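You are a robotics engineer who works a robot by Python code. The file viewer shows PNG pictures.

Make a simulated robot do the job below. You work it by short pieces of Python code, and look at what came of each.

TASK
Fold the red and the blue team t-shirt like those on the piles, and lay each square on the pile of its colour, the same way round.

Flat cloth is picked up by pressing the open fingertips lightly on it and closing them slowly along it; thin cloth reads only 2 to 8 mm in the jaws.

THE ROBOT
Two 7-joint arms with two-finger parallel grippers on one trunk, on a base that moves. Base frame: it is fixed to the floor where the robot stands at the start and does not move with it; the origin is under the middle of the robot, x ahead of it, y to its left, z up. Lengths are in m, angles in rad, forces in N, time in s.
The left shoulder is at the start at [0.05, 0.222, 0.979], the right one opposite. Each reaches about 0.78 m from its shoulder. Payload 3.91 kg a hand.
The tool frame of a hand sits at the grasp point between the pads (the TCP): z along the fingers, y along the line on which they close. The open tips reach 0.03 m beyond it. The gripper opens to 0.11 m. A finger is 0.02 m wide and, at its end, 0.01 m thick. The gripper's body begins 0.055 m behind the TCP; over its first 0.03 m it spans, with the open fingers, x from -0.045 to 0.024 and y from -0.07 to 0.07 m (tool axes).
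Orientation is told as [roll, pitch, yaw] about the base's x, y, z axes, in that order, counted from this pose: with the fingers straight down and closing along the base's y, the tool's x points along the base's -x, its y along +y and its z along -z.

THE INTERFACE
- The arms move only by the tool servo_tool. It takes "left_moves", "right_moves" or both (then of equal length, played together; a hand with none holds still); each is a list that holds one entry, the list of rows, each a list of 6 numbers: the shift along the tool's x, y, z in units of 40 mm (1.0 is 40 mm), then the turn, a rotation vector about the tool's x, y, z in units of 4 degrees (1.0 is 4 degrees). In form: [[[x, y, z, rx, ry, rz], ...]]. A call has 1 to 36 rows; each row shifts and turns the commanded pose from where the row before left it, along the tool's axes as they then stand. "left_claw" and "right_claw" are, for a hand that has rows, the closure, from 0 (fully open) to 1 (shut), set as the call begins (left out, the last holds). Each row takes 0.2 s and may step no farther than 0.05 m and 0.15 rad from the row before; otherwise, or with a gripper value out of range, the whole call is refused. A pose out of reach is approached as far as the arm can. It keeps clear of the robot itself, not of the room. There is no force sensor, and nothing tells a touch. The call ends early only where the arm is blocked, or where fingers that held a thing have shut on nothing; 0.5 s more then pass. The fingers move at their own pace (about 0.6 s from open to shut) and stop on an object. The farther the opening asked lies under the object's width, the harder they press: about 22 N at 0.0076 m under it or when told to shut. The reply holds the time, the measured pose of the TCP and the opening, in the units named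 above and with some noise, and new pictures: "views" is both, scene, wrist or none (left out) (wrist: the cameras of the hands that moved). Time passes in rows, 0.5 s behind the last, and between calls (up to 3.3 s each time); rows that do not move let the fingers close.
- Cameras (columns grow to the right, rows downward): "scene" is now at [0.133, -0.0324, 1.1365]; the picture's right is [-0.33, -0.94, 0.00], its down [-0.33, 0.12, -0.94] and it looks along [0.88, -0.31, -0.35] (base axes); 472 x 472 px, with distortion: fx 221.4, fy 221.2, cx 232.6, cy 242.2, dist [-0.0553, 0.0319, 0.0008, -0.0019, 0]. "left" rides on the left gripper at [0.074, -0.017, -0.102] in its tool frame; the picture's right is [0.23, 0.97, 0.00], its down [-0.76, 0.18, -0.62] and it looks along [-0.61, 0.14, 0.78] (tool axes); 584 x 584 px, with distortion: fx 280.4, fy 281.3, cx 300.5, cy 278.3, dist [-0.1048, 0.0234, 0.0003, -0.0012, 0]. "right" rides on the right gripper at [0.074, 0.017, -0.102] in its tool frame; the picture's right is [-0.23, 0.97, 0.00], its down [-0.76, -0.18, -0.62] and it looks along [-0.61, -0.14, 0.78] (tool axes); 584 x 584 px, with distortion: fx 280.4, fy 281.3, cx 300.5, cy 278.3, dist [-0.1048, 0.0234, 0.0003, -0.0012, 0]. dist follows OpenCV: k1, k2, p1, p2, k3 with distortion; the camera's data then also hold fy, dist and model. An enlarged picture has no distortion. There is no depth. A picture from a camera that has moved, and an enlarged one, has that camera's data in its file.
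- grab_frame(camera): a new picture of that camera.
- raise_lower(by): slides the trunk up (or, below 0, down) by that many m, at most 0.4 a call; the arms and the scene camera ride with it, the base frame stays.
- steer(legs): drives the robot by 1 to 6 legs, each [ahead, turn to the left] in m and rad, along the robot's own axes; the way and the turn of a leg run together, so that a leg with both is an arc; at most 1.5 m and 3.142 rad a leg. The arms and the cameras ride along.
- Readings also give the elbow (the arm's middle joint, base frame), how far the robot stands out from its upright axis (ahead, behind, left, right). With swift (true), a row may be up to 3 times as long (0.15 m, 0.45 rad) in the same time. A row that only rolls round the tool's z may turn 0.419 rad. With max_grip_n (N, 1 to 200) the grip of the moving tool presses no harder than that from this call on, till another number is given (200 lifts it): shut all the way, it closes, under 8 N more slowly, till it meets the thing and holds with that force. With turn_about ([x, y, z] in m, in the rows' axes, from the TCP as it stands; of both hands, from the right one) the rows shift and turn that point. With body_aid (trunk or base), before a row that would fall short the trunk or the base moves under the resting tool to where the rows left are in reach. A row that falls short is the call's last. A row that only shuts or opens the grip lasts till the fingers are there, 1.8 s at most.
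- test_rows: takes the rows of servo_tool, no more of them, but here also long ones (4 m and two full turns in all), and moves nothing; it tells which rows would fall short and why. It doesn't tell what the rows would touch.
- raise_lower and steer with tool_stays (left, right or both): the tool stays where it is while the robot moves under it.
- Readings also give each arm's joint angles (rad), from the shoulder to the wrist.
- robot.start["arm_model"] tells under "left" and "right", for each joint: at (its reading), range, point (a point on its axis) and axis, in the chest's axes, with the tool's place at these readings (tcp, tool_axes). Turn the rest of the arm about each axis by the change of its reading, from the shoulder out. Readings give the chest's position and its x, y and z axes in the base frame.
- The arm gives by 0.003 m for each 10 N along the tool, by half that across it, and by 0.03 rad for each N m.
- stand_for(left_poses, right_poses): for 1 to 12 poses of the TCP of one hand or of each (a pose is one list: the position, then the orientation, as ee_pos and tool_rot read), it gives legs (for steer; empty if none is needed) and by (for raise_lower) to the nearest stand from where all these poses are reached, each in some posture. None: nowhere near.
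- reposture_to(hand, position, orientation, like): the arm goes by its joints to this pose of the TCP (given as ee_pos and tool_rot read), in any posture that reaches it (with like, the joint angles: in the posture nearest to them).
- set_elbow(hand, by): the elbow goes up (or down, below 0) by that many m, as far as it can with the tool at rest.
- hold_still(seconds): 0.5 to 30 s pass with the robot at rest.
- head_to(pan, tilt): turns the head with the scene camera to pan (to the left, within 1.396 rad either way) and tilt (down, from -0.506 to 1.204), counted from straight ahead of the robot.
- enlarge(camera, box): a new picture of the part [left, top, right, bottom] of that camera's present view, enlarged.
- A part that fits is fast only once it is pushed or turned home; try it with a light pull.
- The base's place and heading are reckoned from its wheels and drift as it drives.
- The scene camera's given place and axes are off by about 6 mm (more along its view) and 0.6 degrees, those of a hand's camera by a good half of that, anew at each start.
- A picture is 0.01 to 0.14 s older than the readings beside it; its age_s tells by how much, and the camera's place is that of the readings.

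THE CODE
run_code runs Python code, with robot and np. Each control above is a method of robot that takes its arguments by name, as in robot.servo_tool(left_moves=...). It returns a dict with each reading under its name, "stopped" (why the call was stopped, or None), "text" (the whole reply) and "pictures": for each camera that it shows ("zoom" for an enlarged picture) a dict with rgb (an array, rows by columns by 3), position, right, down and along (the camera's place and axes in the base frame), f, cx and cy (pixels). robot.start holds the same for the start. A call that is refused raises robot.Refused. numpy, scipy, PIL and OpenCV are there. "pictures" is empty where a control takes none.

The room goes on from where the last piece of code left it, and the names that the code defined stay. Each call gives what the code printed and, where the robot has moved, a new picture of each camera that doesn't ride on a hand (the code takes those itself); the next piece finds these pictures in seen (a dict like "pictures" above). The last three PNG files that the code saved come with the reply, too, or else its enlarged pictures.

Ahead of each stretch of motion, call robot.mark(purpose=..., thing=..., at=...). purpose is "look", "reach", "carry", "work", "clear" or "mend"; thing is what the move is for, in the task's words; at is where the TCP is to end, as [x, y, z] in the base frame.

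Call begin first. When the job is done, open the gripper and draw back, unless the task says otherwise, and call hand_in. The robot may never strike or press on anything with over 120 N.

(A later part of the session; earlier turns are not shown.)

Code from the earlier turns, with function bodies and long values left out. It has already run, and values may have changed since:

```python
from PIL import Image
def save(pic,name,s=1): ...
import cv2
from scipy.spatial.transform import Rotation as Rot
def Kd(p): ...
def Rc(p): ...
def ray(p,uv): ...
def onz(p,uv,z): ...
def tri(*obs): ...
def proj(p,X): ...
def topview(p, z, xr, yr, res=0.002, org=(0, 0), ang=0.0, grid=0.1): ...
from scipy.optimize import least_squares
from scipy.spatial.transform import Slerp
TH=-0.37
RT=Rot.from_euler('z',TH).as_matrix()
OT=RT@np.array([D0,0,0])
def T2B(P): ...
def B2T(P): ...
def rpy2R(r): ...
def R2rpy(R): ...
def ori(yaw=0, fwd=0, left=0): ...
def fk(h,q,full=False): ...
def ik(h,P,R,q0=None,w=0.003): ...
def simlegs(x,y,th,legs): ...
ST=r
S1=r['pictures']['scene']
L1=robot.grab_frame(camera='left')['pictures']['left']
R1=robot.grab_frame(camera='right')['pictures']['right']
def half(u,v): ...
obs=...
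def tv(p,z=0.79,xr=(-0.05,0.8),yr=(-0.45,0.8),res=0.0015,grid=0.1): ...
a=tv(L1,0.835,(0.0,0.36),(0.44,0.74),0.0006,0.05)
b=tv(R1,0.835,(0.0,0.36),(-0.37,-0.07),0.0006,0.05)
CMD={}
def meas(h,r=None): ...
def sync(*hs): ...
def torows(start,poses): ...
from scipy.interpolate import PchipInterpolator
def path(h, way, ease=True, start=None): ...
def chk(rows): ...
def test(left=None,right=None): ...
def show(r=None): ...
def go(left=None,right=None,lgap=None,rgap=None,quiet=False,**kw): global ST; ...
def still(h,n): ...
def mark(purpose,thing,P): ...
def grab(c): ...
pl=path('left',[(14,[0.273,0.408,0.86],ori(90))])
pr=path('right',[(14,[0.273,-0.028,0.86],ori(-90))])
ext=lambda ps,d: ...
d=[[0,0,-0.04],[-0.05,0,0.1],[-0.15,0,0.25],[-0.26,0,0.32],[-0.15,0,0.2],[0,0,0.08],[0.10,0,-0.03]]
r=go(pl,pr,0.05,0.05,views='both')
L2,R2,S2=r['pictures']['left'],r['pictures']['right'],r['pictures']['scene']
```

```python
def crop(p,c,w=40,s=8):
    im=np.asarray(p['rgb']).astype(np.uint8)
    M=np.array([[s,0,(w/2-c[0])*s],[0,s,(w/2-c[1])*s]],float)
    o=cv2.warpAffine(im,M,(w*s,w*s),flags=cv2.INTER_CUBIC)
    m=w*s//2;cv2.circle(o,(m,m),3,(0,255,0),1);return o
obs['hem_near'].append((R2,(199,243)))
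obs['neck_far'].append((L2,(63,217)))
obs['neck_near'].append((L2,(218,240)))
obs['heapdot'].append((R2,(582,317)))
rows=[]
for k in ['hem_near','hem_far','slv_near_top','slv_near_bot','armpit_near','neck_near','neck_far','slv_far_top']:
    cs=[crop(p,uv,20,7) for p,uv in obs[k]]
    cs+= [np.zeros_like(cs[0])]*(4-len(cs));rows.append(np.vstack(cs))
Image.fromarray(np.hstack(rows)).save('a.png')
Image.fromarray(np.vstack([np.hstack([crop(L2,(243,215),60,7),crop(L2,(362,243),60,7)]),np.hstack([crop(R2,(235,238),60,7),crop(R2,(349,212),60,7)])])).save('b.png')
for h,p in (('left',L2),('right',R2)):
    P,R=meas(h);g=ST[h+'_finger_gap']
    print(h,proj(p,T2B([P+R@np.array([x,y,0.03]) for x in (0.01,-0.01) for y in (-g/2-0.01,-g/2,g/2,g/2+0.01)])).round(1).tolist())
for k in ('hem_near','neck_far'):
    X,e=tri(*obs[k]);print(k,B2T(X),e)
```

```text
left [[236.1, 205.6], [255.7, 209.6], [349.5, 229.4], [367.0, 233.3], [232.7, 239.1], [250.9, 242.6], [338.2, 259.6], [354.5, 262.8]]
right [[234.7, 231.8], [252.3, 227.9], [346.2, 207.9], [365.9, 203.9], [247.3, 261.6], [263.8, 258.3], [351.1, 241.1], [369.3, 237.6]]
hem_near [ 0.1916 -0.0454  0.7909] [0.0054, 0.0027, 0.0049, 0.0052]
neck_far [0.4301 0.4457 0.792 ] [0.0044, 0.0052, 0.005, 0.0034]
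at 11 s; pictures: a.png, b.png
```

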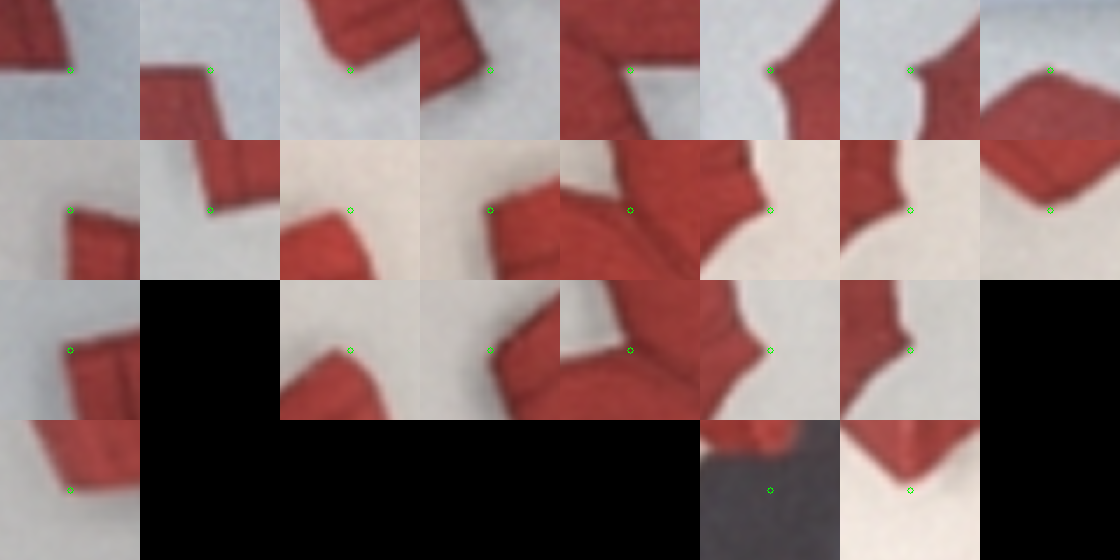

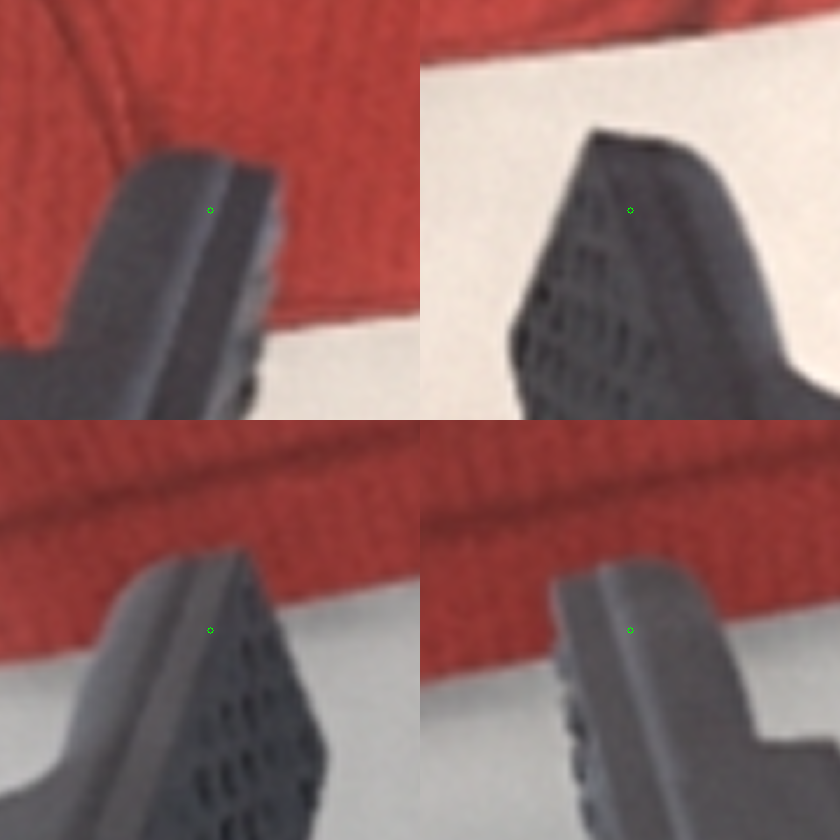

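```python
obs['neck_near']=obs['neck_near'][:3]
obs['heapdot']=obs['heapdot'][:3]
obs['slv_near_top']=[(S1,half(332,642)),(L1,(360,45.5)),(R1,(505.5,61))]
obs['hem_near'][2]=(R1,(298.3,160.3))
obs['neck_near'][2]=(R1,(541.5,177));obs['neck_far'][2]=(R1,(527.5,225))
obs['armpit_near'][1]=(L1,(295,97));obs['armpit_near'][2]=(R1,(451.5,130.5))
def camname(p): return 'scene' if p['rgb'].shape[0]==472 and abs(p['f']-221.4)<1 else None
NAME={id(S1):'scene',id(S2):'scene',id(L1):'left',id(L2):'left',id(R1):'right',id(R2):'right'}
def corr(p,e):
    q=dict(p);R=Rc(p);R2_=R@Rot.from_rotvec(e[:3]).as_matrix()
    q['position']=np.array(p['position'])+R@e[3:];q['right'],q['down'],q['along']=R2_.T;return q
fing=[(L2,T2B(meas('left')[0]+meas('left')[1]@np.array([0.01,0,0.03])),(304.8,220.4)),(R2,T2B(meas('right')[0]+meas('right')[1]@np.array([0.01,0,0.03])),(289,215.8))]
keys=list(obs);flat=['hem_near','hem_far','armpit_near','neck_near','neck_far','dot']
X0=np.array([tri(*obs[k])[0] for k in keys])
def unpack(v): return {'scene':v[:6],'left':v[6:12],'right':v[12:18]},v[18],v[19:].reshape(-1,3)
def res(v):
    E,z,X=unpack(v);o=[]
    for k,x in zip(keys,X):
        for p,uv in obs[k]: o+=list((proj(corr(p,E[NAME[id(p)]]),x)[0]-uv)/0.6)
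        if k in flat:o.append((x[2]-z)/0.0015)
    for p,x,uv in fing:o+=list((proj(corr(p,E[NAME[id(p)]]),x)[0]-uv)/2.0)
    for n,s in (('scene',1),('left',0.6),('right',0.6)): o+=list(E[n][:3]/(0.008*s))+list(E[n][3:]/(0.005*s))
    return np.array(o)
s=least_squares(res,np.r_[np.zeros(18),0.79,X0.ravel()],x_scale=0.01)
E,zc,X=unpack(s.x);cov=np.linalg.inv(s.jac.T@s.jac)
print(E,zc,np.sqrt(cov[18,18]),np.sqrt(np.mean(s.fun**2)))
for k,x in zip(keys,X):print(k,B2T(x))
def grab(c): return corr(robot.grab_frame(camera=c)['pictures'][c],E[c])
def pics(r): return {c:corr(p,E[c]) for c,p in r['pictures'].items()}
def onT(p,uv,z): return B2T(onz(p,uv,z))
def triT(*o): 
    X,e=tri(*o);return B2T(X),e
Lc,Rc2=corr(L2,E['left']),corr(R2,E['right'])
Image.fromarray(np.hstack([tv(Lc,zc,(0.15,0.46),(0.3,0.5),0.0005,0.02),tv(Rc2,zc,(0.15,0.46),(-0.1,0.1),0.0005,0.02)])).save('a.png')
```

```text
{'scene': array([-0.0034, -0.0061,  0.0008, -0.0013,  0.0037, -0.0086]), 'left': array([-0.0047, -0.001 ,  0.0029, -0.0002, -0.0019,  0.0055]), 'right': array([-0.0052,  0.0008,  0.0014,  0.0037,  0.0009,  0.0004])} 0.7833889677908001 0.002479226695097082 0.522190618648625
hem_near [ 0.1934 -0.0464  0.7836]
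hem_far [ 0.5554 -0.0486  0.7834]
slv_near_top [0.0956 0.3307 0.7856]
slv_near_bot [0.1568 0.2326 0.7826]
armpit_near [0.1936 0.2471 0.783 ]
neck_near [0.3199 0.4532 0.7835]
neck_far [0.4364 0.4537 0.7832]
slv_far_top [0.6643 0.3293 0.7784]
slv_far_bot [0.5903 0.2313 0.7903]
dot [0.3786 0.3165 0.7836]
reddot [0.1697 0.5959 0.8163]
bluedot [ 0.171  -0.2219  0.8195]
heapdot [ 0.4776 -0.1389  0.831 ]
at 11 s; pictures: a.png
```

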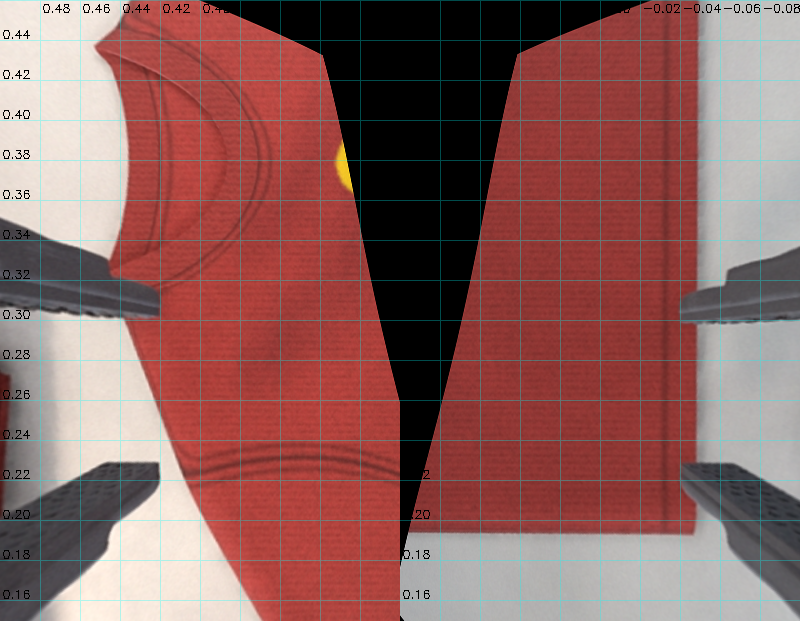

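```python
gl=np.array([0.280,0.412,0.816]);gr=np.array([0.278,-0.032,0.816])
r=go(path('left',[(4,gl)]),path('right',[(4,gr)]))
for i in range(6):
    dz={h:(meas(h)[0][2]-CMD[h][0][2]) for h in CMD}
    if min(dz.values())>0.0006:break
    mv={h:[(CMD[h][0]-[0,0,0.002 if dz[h]<=0.0006 else 0],CMD[h][1])] for h in CMD}
    r=go(mv['left'],mv['right'])
save(grab('left'),'a.png');save(grab('right'),'b.png')
```

```text
left T [0.2798 0.412  0.8161] err mm [-0.2  0.   0.1] rot err 0.004 gap 0.0502 q [1.62, 0.569, -2.178, 1.292, -1.344, 1.03, -0.942]
right T [ 0.2777 -0.0327  0.8152] err mm [-0.3 -0.7 -0.8] rot err 0.007 gap 0.0499 q [1.628, 0.536, -2.183, 1.339, -1.365, 1.021, -0.833]
t 12.5 stopped None chest [-0.2369  0.1702  1.1495] hd 0.017
left T [0.2796 0.4118 0.8139] err mm [-0.4 -0.2 -0.1] rot err 0.004 gap 0.0502 q [1.616, 0.567, -2.178, 1.288, -1.346, 1.026, -0.942]
right T [ 0.2777 -0.0326  0.8141] err mm [-0.3 -0.6  0.1] rot err 0.007 gap 0.0499 q [1.625, 0.536, -2.183, 1.339, -1.368, 1.019, -0.831]
t 13.0 stopped None chest [-0.2369  0.1702  1.1494] hd 0.017
left T [0.2794 0.4119 0.8129] err mm [-0.6 -0.1  0.9] rot err 0.003 gap 0.0502 q [1.613, 0.567, -2.178, 1.286, -1.346, 1.023, -0.942]
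right T [ 0.2775 -0.0326  0.8129] err mm [-0.5 -0.6  0.9] rot err 0.006 gap 0.0499 q [1.621, 0.534, -2.183, 1.335, -1.368, 1.018, -0.831]
t 13.5 stopped None chest [-0.2371  0.1702  1.1495] hd 0.017
at 14 s; pictures: scene, a.png, b.png
```

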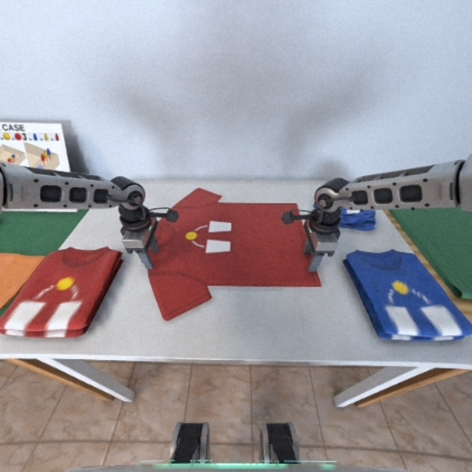

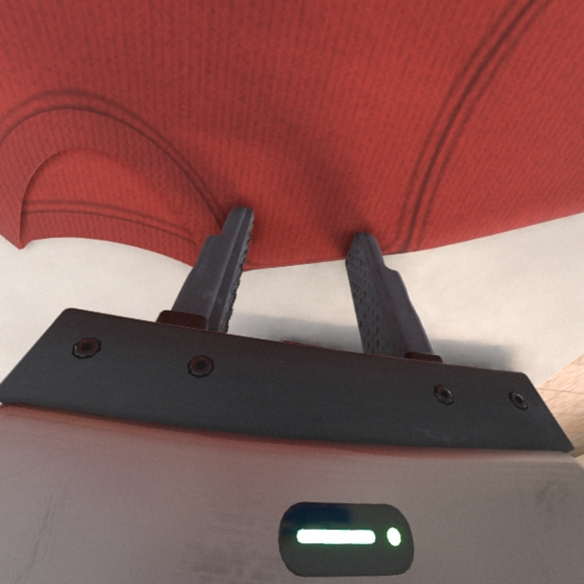

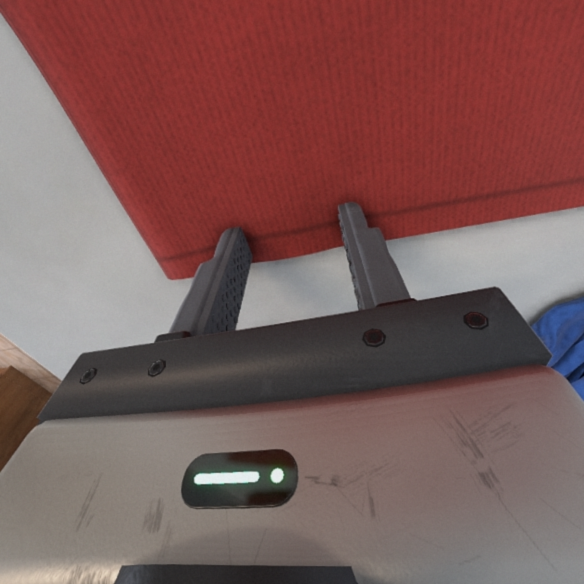

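```python
mark('work','red team t-shirt',[0.28,0.412,0.812])
mv={h:[(CMD[h][0]-[0,0,0.0005],CMD[h][1])]*5 for h in CMD}
r=go(mv['left'],mv['right'],0,0,max_grip_n=7)
save(grab('left'),'a.png');save(grab('right'),'b.png')
```

```text
left T [0.2795 0.4112 0.8123] err mm [-0.5 -0.8  0.8] rot err 0.004 gap 0.0043 q [1.611, 0.565, -2.178, 1.288, -1.353, 1.021, -0.93]
right T [ 0.278  -0.0321  0.8128] err mm [-0.  -0.1  1.3] rot err 0.004 gap 0.0043 q [1.62, 0.532, -2.182, 1.335, -1.372, 1.018, -0.822]
t 17.9 stopped None chest [-0.2372  0.1702  1.1494] hd 0.017
at 18 s; pictures: scene, a.png, b.png
```

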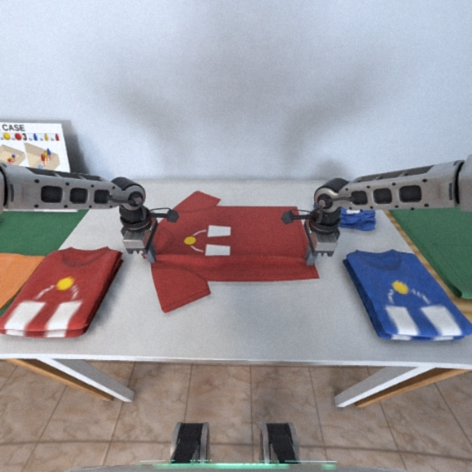

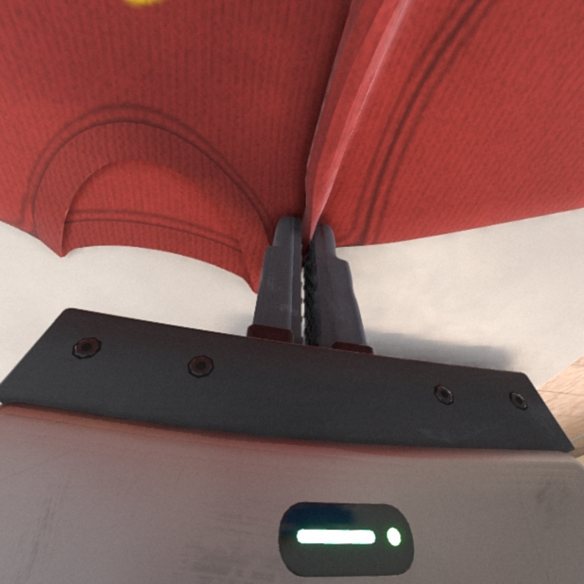

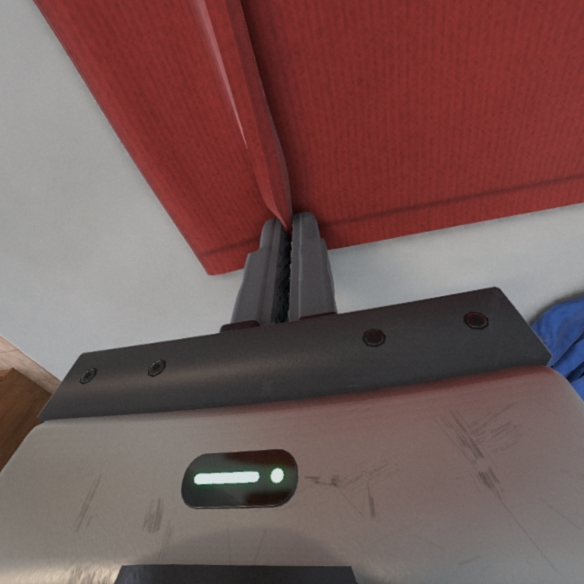

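```python
def pair(way,sep,yl,yr):
    # way: (rows, mid XYZ, angle deg of the line about z, fwd lean); left hand at +sep/2 along the line
    L=[];R=[]
    for w in way:
        n,m,a=w[:3];fw=w[3] if len(w)>3 else 0;sp=w[4] if len(w)>4 else sep
        Rz=Rot.from_euler('z',a,degrees=True).as_matrix();d=Rz@np.array([0,sp/2,0])
        L.append((n,np.array(m)+d,Rz@ori(yl,fw)));R.append((n,np.array(m)-d,Rz@ori(yr,fw)))
    return path('left',L),path('right',R)
mark('work','red team t-shirt',[0.07,0.41,1.19])
pl,pr=pair([(4,[0.275,0.19,0.88],0),(6,[0.22,0.19,1.03],-3),(8,[0.03,0.195,1.19],-10)],0.444,90,-90)
test(pl,pr)
r=go(pl,pr,max_grip_n=20)
save(grab('left'),'a.png');save(grab('right'),'b.png')
```

```text
left 18 (np.float64(0.034), np.float64(0.016))
right 18 (np.float64(0.041), np.float64(0.016))
every row is in reach
left T [0.0683 0.4136 1.1908] err mm [-0.2 -0.1  0.8] rot err 0.006 gap 0.0038 q [2.58, 1.004, -1.909, 2.007, -0.867, 1.833, -0.75]
right T [-0.0094 -0.0237  1.1897] err mm [-0.8 -0.1 -0.3] rot err 0.006 gap 0.0036 q [2.702, 0.99, -1.805, 2.241, -0.642, 1.766, -0.113]
t 22.0 stopped None chest [-0.2369  0.1702  1.1487] hd 0.017
at 22 s; pictures: scene, a.png, b.png
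```

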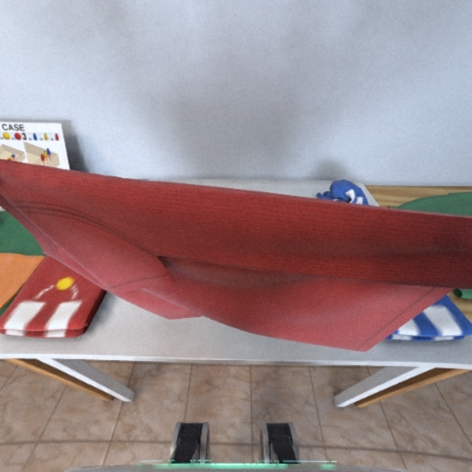

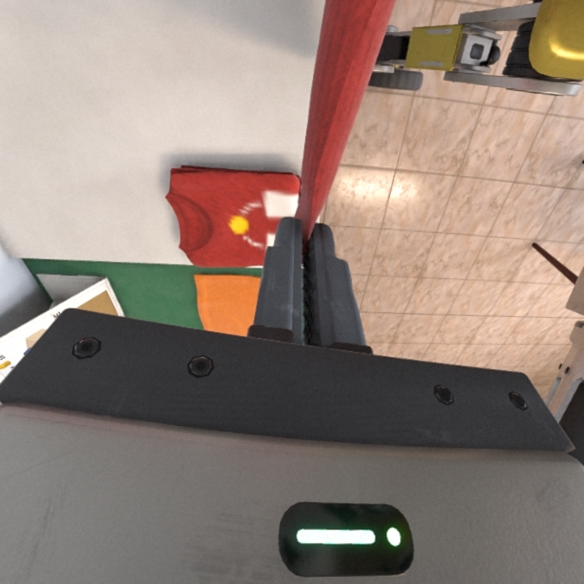

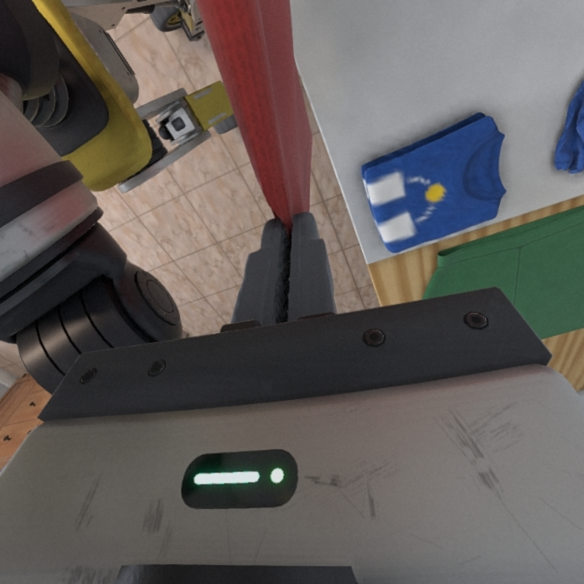

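```python
def laypath(fw,xe):
    return pair([(3,[0.0,0.195,1.175],-10),(3,[0.045,0.19,1.125],-10),(4,[0.135,0.185,1.035],-10),(5,[0.25,0.18,0.92],-10,fw*0.5),(4,[xe-0.02,0.175,0.845],-10,fw),(2,[xe,0.175,0.823],-10,fw)],0.444,90,-90)
for fw,xe in ((0,0.345),(6,0.345),(10,0.35)):
    pl,pr=laypath(fw,xe);test(pl,pr)
```

```text
left 21 (np.float64(0.035), np.float64(0.0))
right 21 (np.float64(0.035), np.float64(0.0))
left hand would fall short: row 21 (row 21: the arm is stretched; short by 0.003 m and 0.0 rad; the last pose is in reach with the trunk moved by -0.05 m; with body_aid the robot looks for a place from which the rows are in reach)
left 21 (np.float64(0.035), np.float64(0.014))
right 21 (np.float64(0.035), np.float64(0.014))
every row is in reach
left 21 (np.float64(0.035), np.float64(0.023))
right 21 (np.float64(0.035), np.float64(0.023))
every row is in reach
at 25 s; pictures: scene
```

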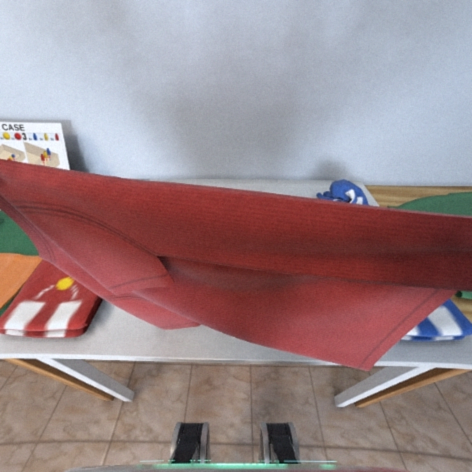

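```python
pl,pr=laypath(6,0.347)
mark('work','red team t-shirt',pl[-1][0])
r=go(pl,pr,views='both');P=pics(r)
save(P['scene'],'a.png',2);save(P['left'],'b.png');save(P['right'],'c.png')
```

```text
left T [0.3855 0.3929 0.8236] err mm [-0.1 -0.7  0.6] rot err 0.006 gap 0.0038 q [1.45, 0.246, -2.011, 0.571, -1.237, 1.122, -1.464]
right T [ 0.308  -0.0443  0.8226] err mm [-0.4 -0.6 -0.4] rot err 0.002 gap 0.0036 q [1.593, 0.557, -2.101, 1.29, -1.485, 1.016, -0.654]
t 29.4 stopped None chest [-0.2369  0.1702  1.1483] hd 0.017
at 29 s; pictures: scene, a.png, b.png, c.png
```

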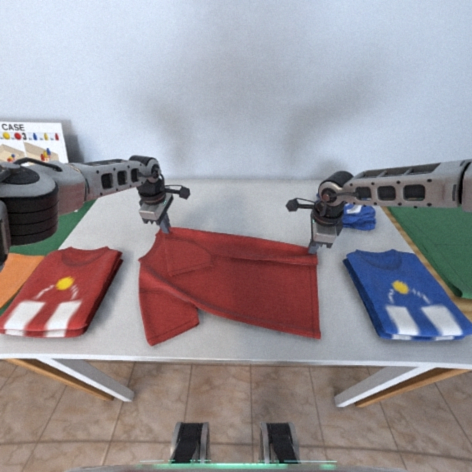

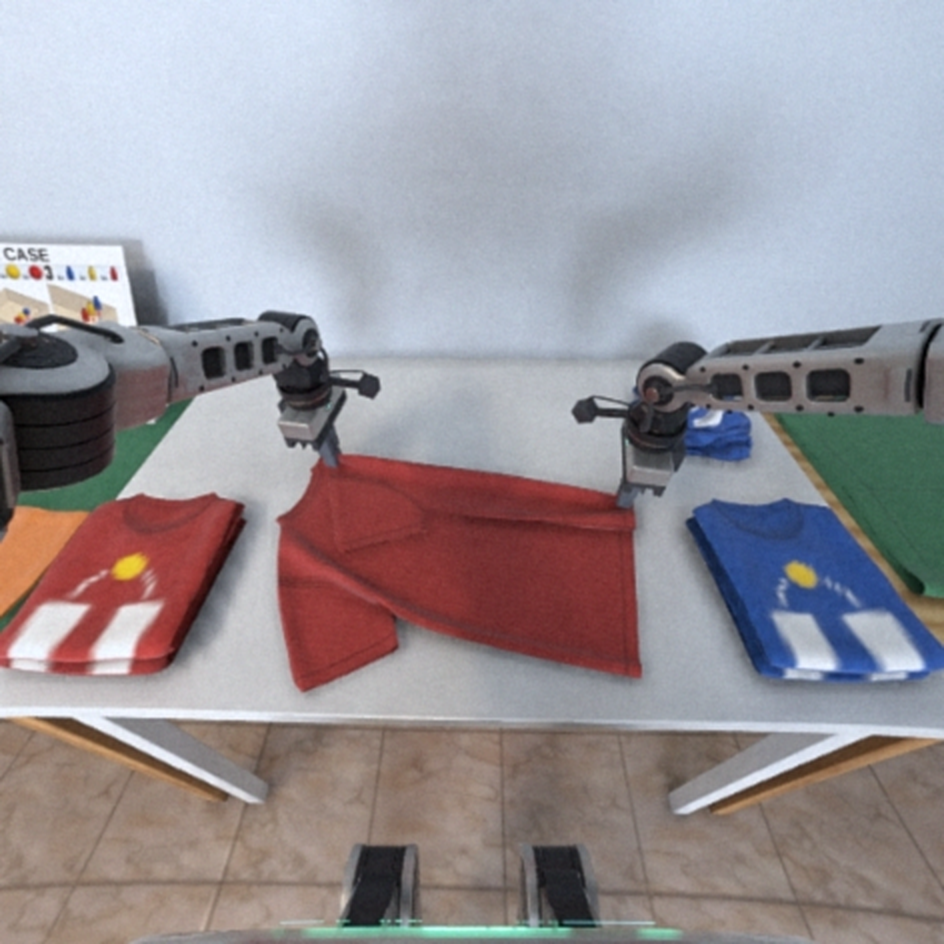

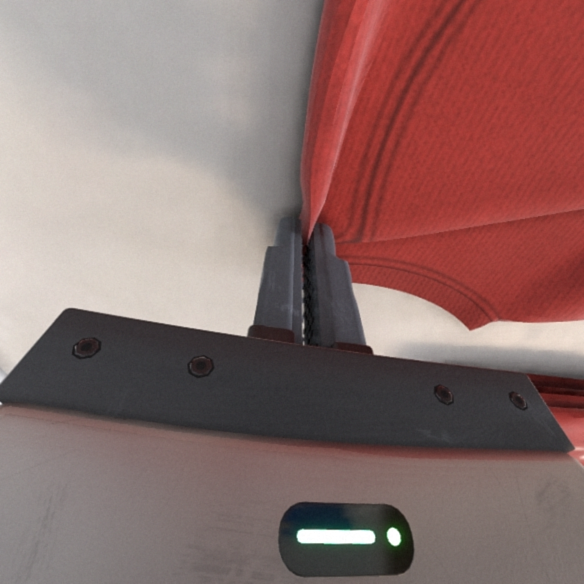

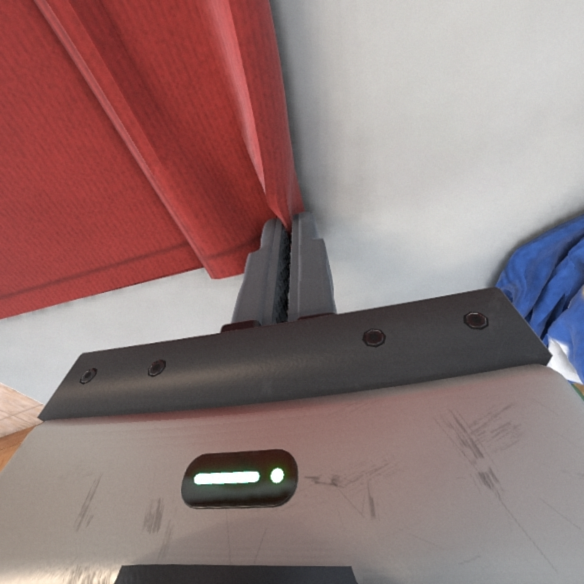

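```python
ZT=0.782
def zoom(c,box): return corr(robot.enlarge(camera=c,box=[int(b) for b in box])['pictures']['zoom'],E[c])
def zoomT(c,p,xr,yr,z=0.785,pad=4):
    uv=proj(p,T2B([[x,y,z] for x in xr for y in yr]));lo=uv.min(0)-pad;hi=uv.max(0)+pad
    n=p['rgb'].shape[0];lo=np.clip(lo,0,n);hi=np.clip(hi,0,n)
    return zoom(c,[lo[0],lo[1],hi[0],hi[1]])
Z=zoom('scene',[130,190,330,390]);save(Z,'a.png',2)
Image.fromarray(tv(Z,0.785,(-0.02,0.46),(-0.12,0.54),0.0007,0.05)).save('b.png')
Z=zoom('scene',[130,220,230,320]);save(Z,'c.png',2)
```

```text
at 30 s; pictures: a.png, b.png, c.png
```

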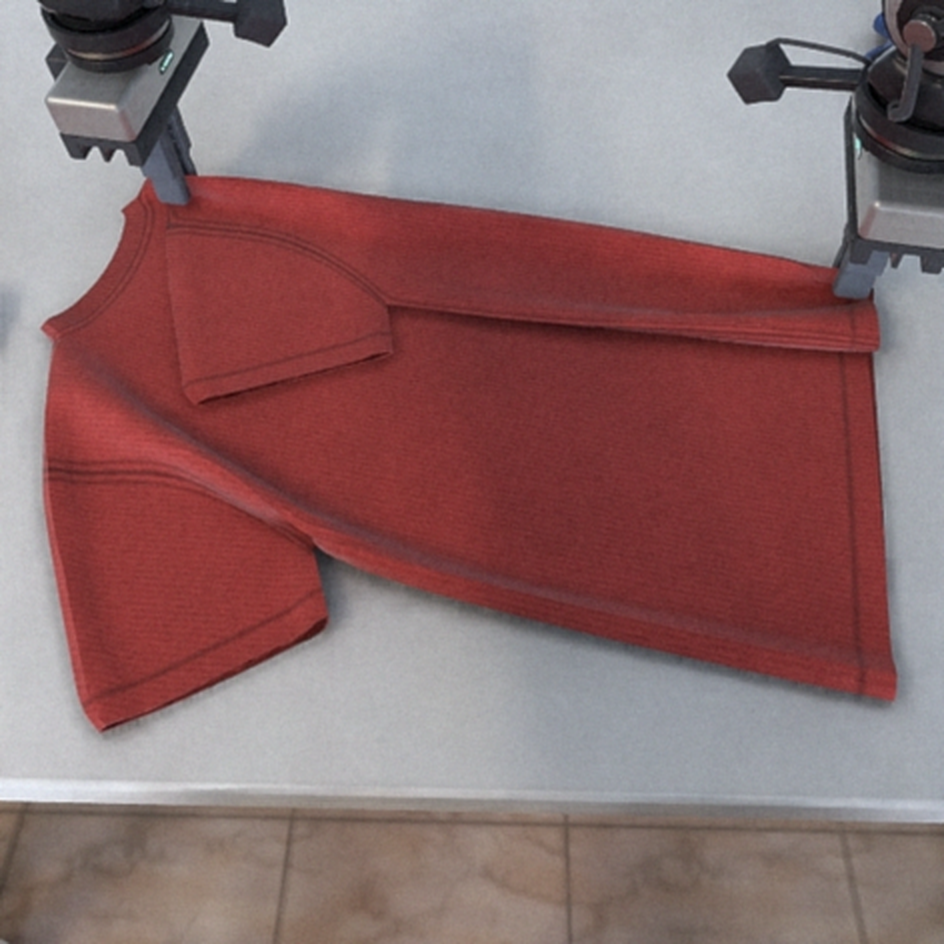

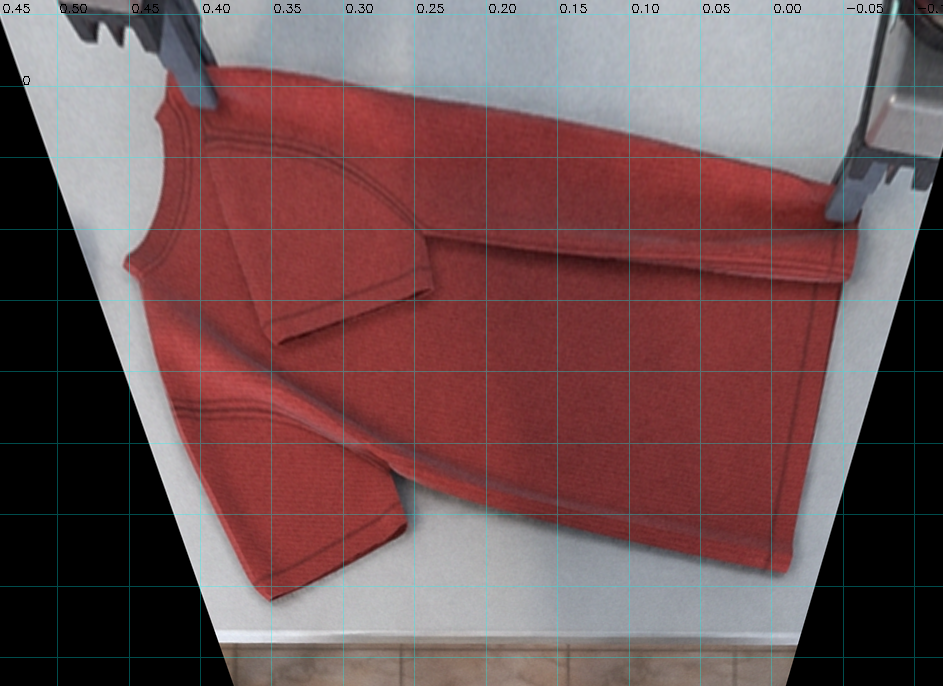

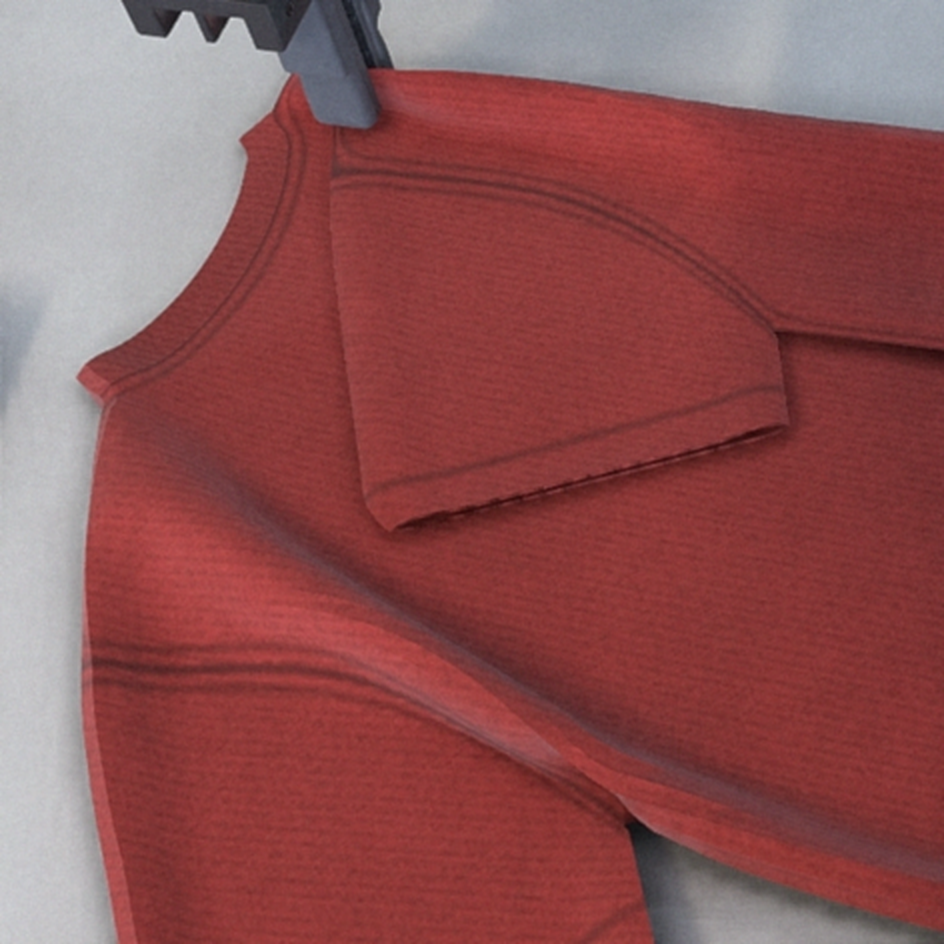

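```python
u=np.array([np.cos(np.radians(-10)),np.sin(np.radians(-10)),0])
mark('clear','red team t-shirt',CMD['left'][0]+[0.01,0,0.05])
l0,r0=CMD['left'][0],CMD['right'][0]
pl=path('left',[(2,l0+u*0.003+[0,0,0.001]),(3,l0+u*0.012+[0,0,0.05])],ease=False)
pr=path('right',[(2,r0+u*0.003+[0,0,0.001]),(3,r0+u*0.012+[0,0,0.05])],ease=False)
r=go(pl,pr,0.04,0.04)
mark('reach','red team t-shirt',[0.075,0.32,0.812])
pl=path('left',[(5,[0.22,0.36,0.89],ori(90)),(6,[0.076,0.322,0.855],ori(100))])
pr=path('right',[(5,[0.19,-0.02,0.89],ori(-100)),(6,[0.078,0.006,0.855],ori(-100))])
r=go(pl,pr,views='both');P=pics(r)
Z=zoom('scene',[130,190,330,390]);save(Z,'a.png',2)
Image.fromarray(tv(Z,0.785,(-0.02,0.46),(-0.12,0.54),0.0007,0.05)).save('b.png')
Image.fromarray(np.hstack([tv(P['left'],0.785,(0.0,0.25),(0.2,0.45),0.0005,0.02),tv(P['right'],0.785,(0.0,0.25),(-0.08,0.17),0.0005,0.02)])).save('c.png')
```

```text
left T [0.3971 0.391  0.8734] err mm [-0.2 -0.5  0.4] rot err 0.005 gap 0.0398 q [1.531, 0.243, -1.99, 0.564, -1.23, 1.206, -1.47]
right T [ 0.3201 -0.046   0.8731] err mm [-0.2 -0.3  0.1] rot err 0.002 gap 0.0396 q [1.693, 0.564, -2.093, 1.29, -1.414, 1.1, -0.698]
t 31.2 stopped None chest [-0.2368  0.1701  1.1486] hd 0.017
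left T [0.076  0.3211 0.8555] err mm [ 0.  -0.9  0.5] rot err 0.006 gap 0.0398 q [1.749, 0.7, -2.178, 2.227, -1.772, 1.096, 0.122]
right T [0.0771 0.0056 0.8548] err mm [-0.9 -0.4 -0.2] rot err 0.005 gap 0.0396 q [1.745, 0.789, -2.189, 2.257, -1.798, 1.121, 0.098]
t 33.9 stopped None chest [-0.2371  0.17    1.1486] hd 0.017
at 34 s; pictures: scene, a.png, b.png, c.png
```

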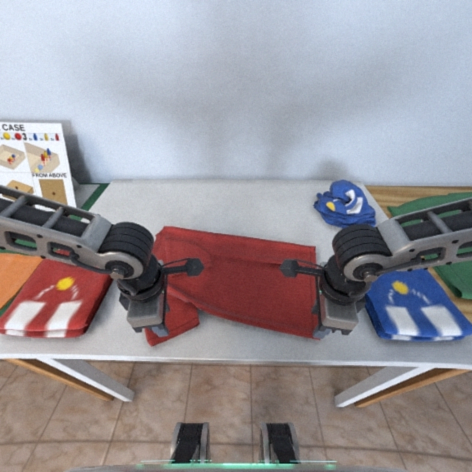

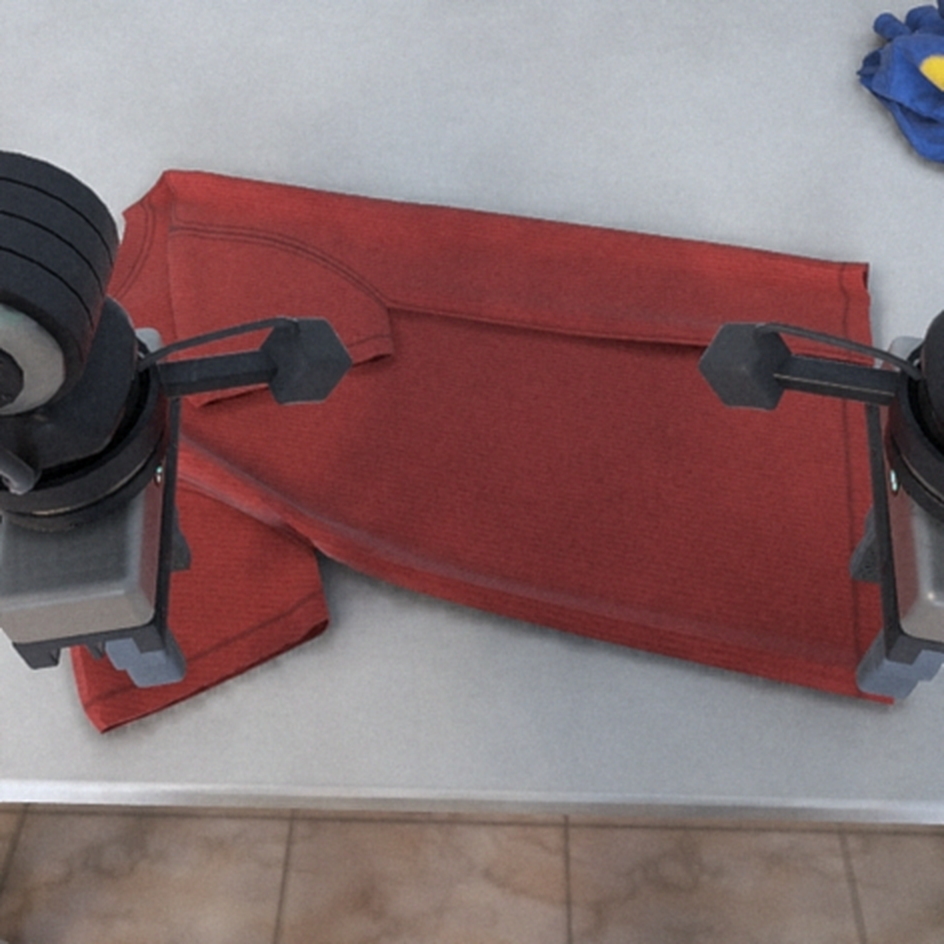

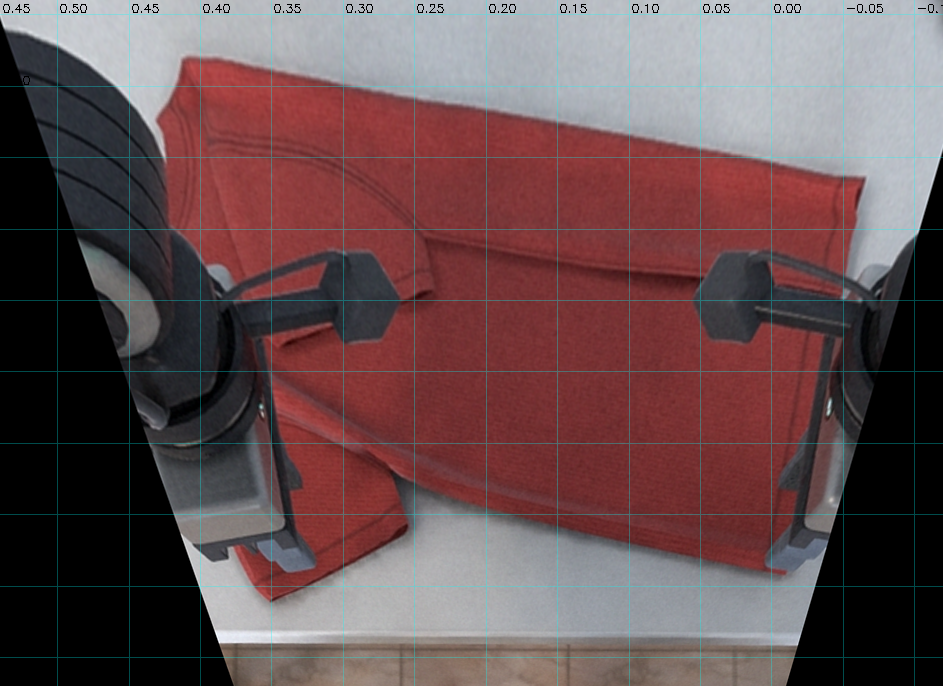

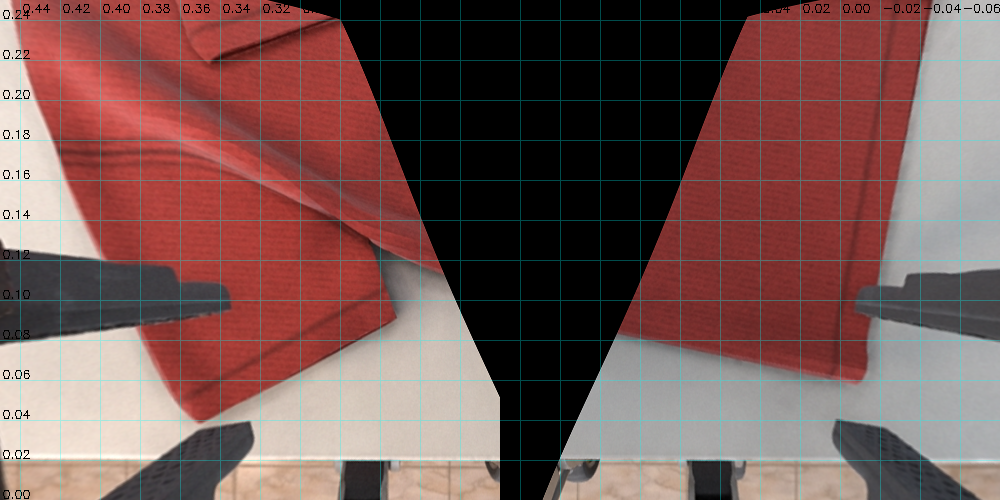

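```python
u=np.array([0.984,-0.177,0]);v=np.array([0.177,0.984,0])
r=go(path('left',[(4,[0.075,0.324,0.8117])]),path('right',[(4,[0.077,0.006,0.8117])]))
mark('work','red team t-shirt',[0.075,0.324,0.812])
r=go(still('left',5),path('right',[(5,CMD['right'][0]+u*0.016)],ease=False),0,0,max_grip_n=7,views='both');P=pics(r)
Z=zoom('scene',[130,190,330,390])
Image.fromarray(tv(Z,0.785,(-0.02,0.46),(-0.12,0.54),0.0007,0.05)).save('a.png')
save(P['left'],'b.png');save(P['right'],'c.png')
```

```text
left T [0.0748 0.3233 0.8128] err mm [-0.2 -0.7  1.1] rot err 0.006 gap 0.0398 q [1.646, 0.674, -2.217, 2.169, -1.885, 1.047, 0.147]
right T [0.0769 0.0057 0.8125] err mm [-0.1 -0.3  0.8] rot err 0.006 gap 0.0396 q [1.625, 0.763, -2.203, 2.194, -1.915, 1.079, 0.122]
t 35.2 stopped None chest [-0.2372  0.1701  1.1454] hd 0.017
left T [0.0746 0.3234 0.8125] err mm [-0.4 -0.6  0.8] rot err 0.005 gap 0.0168 q [1.642, 0.675, -2.217, 2.171, -1.89, 1.047, 0.148]
right T [0.0935 0.0025 0.8122] err mm [ 0.7 -0.6  0.5] rot err 0.004 gap 0.0158 q [1.628, 0.766, -2.192, 2.14, -1.876, 1.065, 0.054]
t 36.9 stopped None chest [-0.2371  0.1702  1.1456] hd 0.017
at 37 s; pictures: scene, a.png, b.png, c.png
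```

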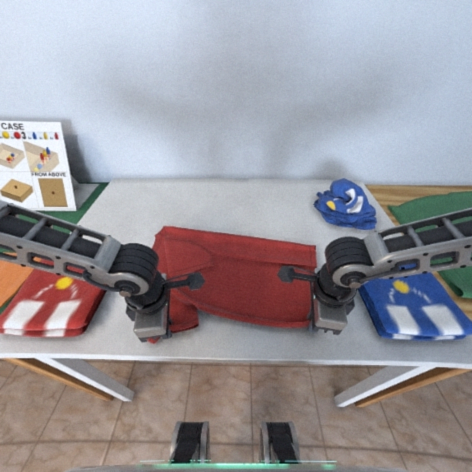

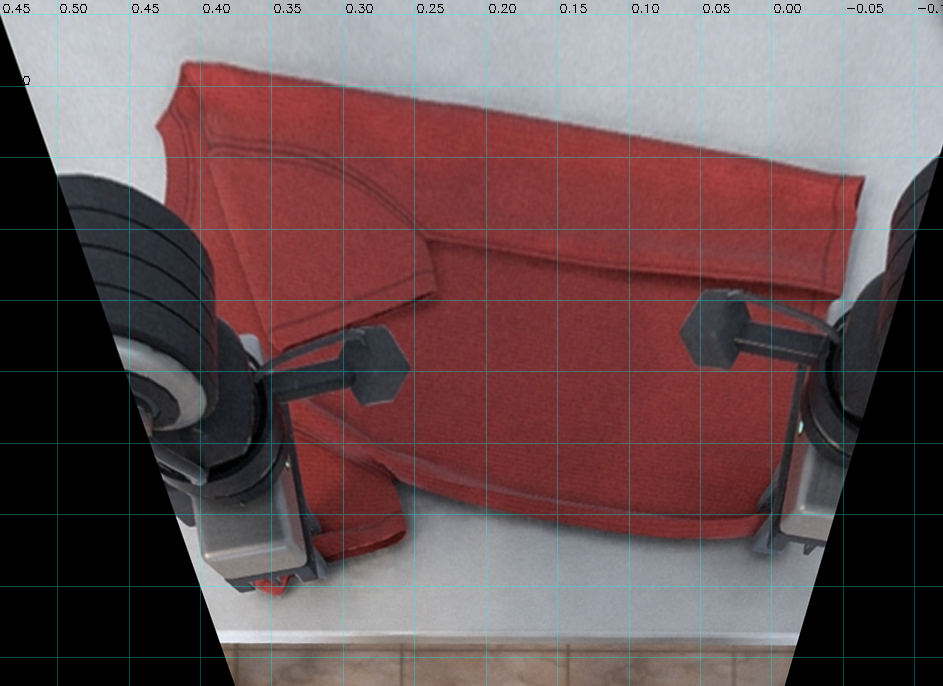

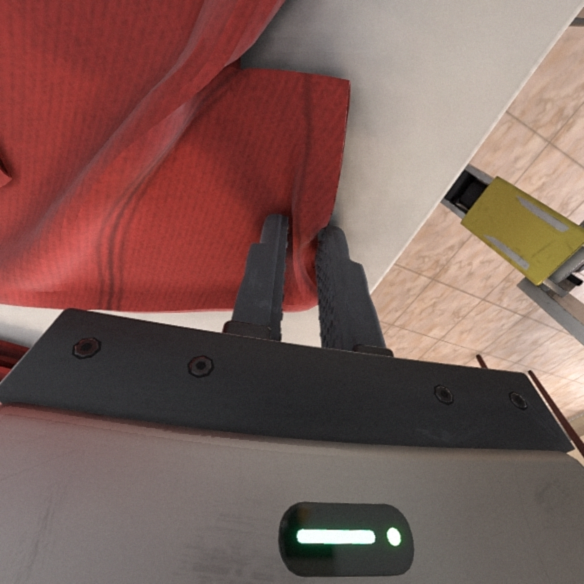

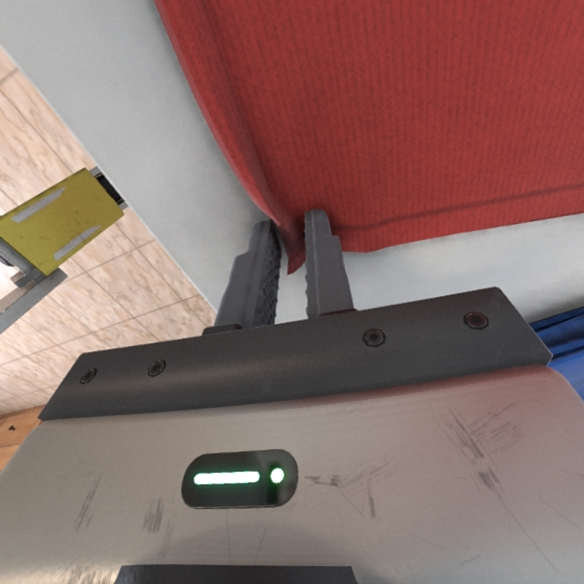

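```python
r=go(still('left',2),still('right',2),views='both');P=pics(r)
save(P['left'],'b.png');save(P['right'],'c.png')
```

```text
left T [0.0744 0.3236 0.8129] err mm [-0.6 -0.4  1.2] rot err 0.004 gap 0.0038 q [1.644, 0.675, -2.217, 2.173, -1.892, 1.049, 0.15]
right T [0.0933 0.0026 0.8123] err mm [ 0.6 -0.6  0.6] rot err 0.006 gap 0.0026 q [1.627, 0.766, -2.19, 2.14, -1.876, 1.066, 0.054]
t 37.7 stopped None chest [-0.2371  0.1702  1.1456] hd 0.017
at 38 s; pictures: scene, b.png, c.png
```

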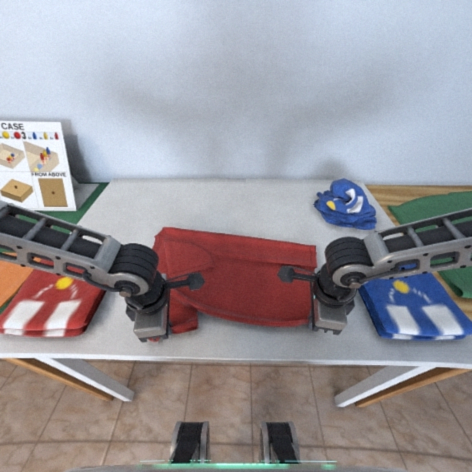

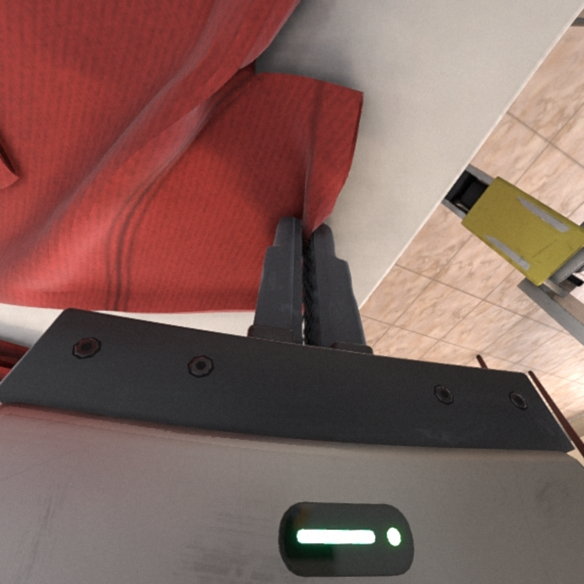

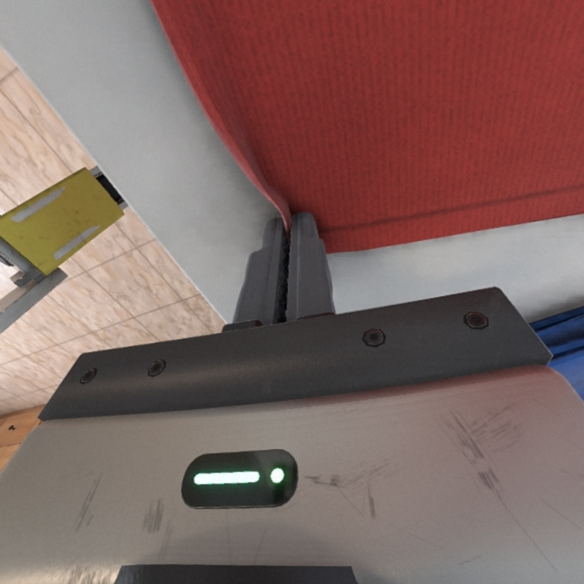

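```python
def tip2tcp(t,R): return np.asarray(t,float)-0.03*R[:,2]
def tipof(h): return CMD[h][0]+0.03*CMD[h][1][:,2]
def foldarc(h,end,hgt,n,Rend):
    t0=tipof(h);sl=Slerp([0,1],Rot.from_matrix([CMD[h][1],Rend]));w=np.ones(n);w[0]=w[-1]=0.5;ss=np.cumsum(w)/w.sum();o=[]
    for s in np.minimum(ss,1):
        a=np.pi*s;k=(1-np.cos(a))/2;R=sl(s).as_matrix()
        o.append((tip2tcp(t0+(np.array(end)-t0)*k+[0,0,hgt*np.sin(a)],R),R))
    return o
RzA=lambda a:Rot.from_euler('z',a,degrees=True).as_matrix()
el=u*0.262+v*0.347+[0,0,0.799];er=u*0.188+v*0.018+[0,0,0.794]
pl=foldarc('left',el,0.105,16,RzA(-10)@ori(70,-10));pr=foldarc('right',er,0.042,16,RzA(-10)@ori(-90,-25))
t=test(pl,pr)
if 'every row' in t['text']:
    mark('work','red team t-shirt',pl[-1][0])
    r=go(pl,pr,max_grip_n=20,views='both');P=pics(r)
    Z=zoom('scene',[130,190,330,390])
    Image.fromarray(tv(Z,0.79,(-0.02,0.46),(-0.12,0.54),0.0007,0.05)).save('a.png')
    save(P['left'],'b.png');save(P['right'],'c.png')
```

```text
left 16 (np.float64(0.026), np.float64(0.048))
right 16 (np.float64(0.011), np.float64(0.029))
every row is in reach
left T [0.3239 0.2939 0.8289] err mm [-0.4 -0.3  0.4] rot err 0.003 gap 0.0036 q [1.435, 0.073, -1.929, 0.59, -1.281, 1.419, -1.62]
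right T [ 0.2006 -0.0179  0.8211] err mm [-0.  -0.1 -0.1] rot err 0.002 gap 0.0026 q [1.499, 0.572, -1.998, 1.311, -1.157, 1.388, -0.757]
t 41.4 stopped None chest [-0.237   0.1703  1.1484] hd 0.017
at 41 s; pictures: scene, a.png, b.png, c.png
```

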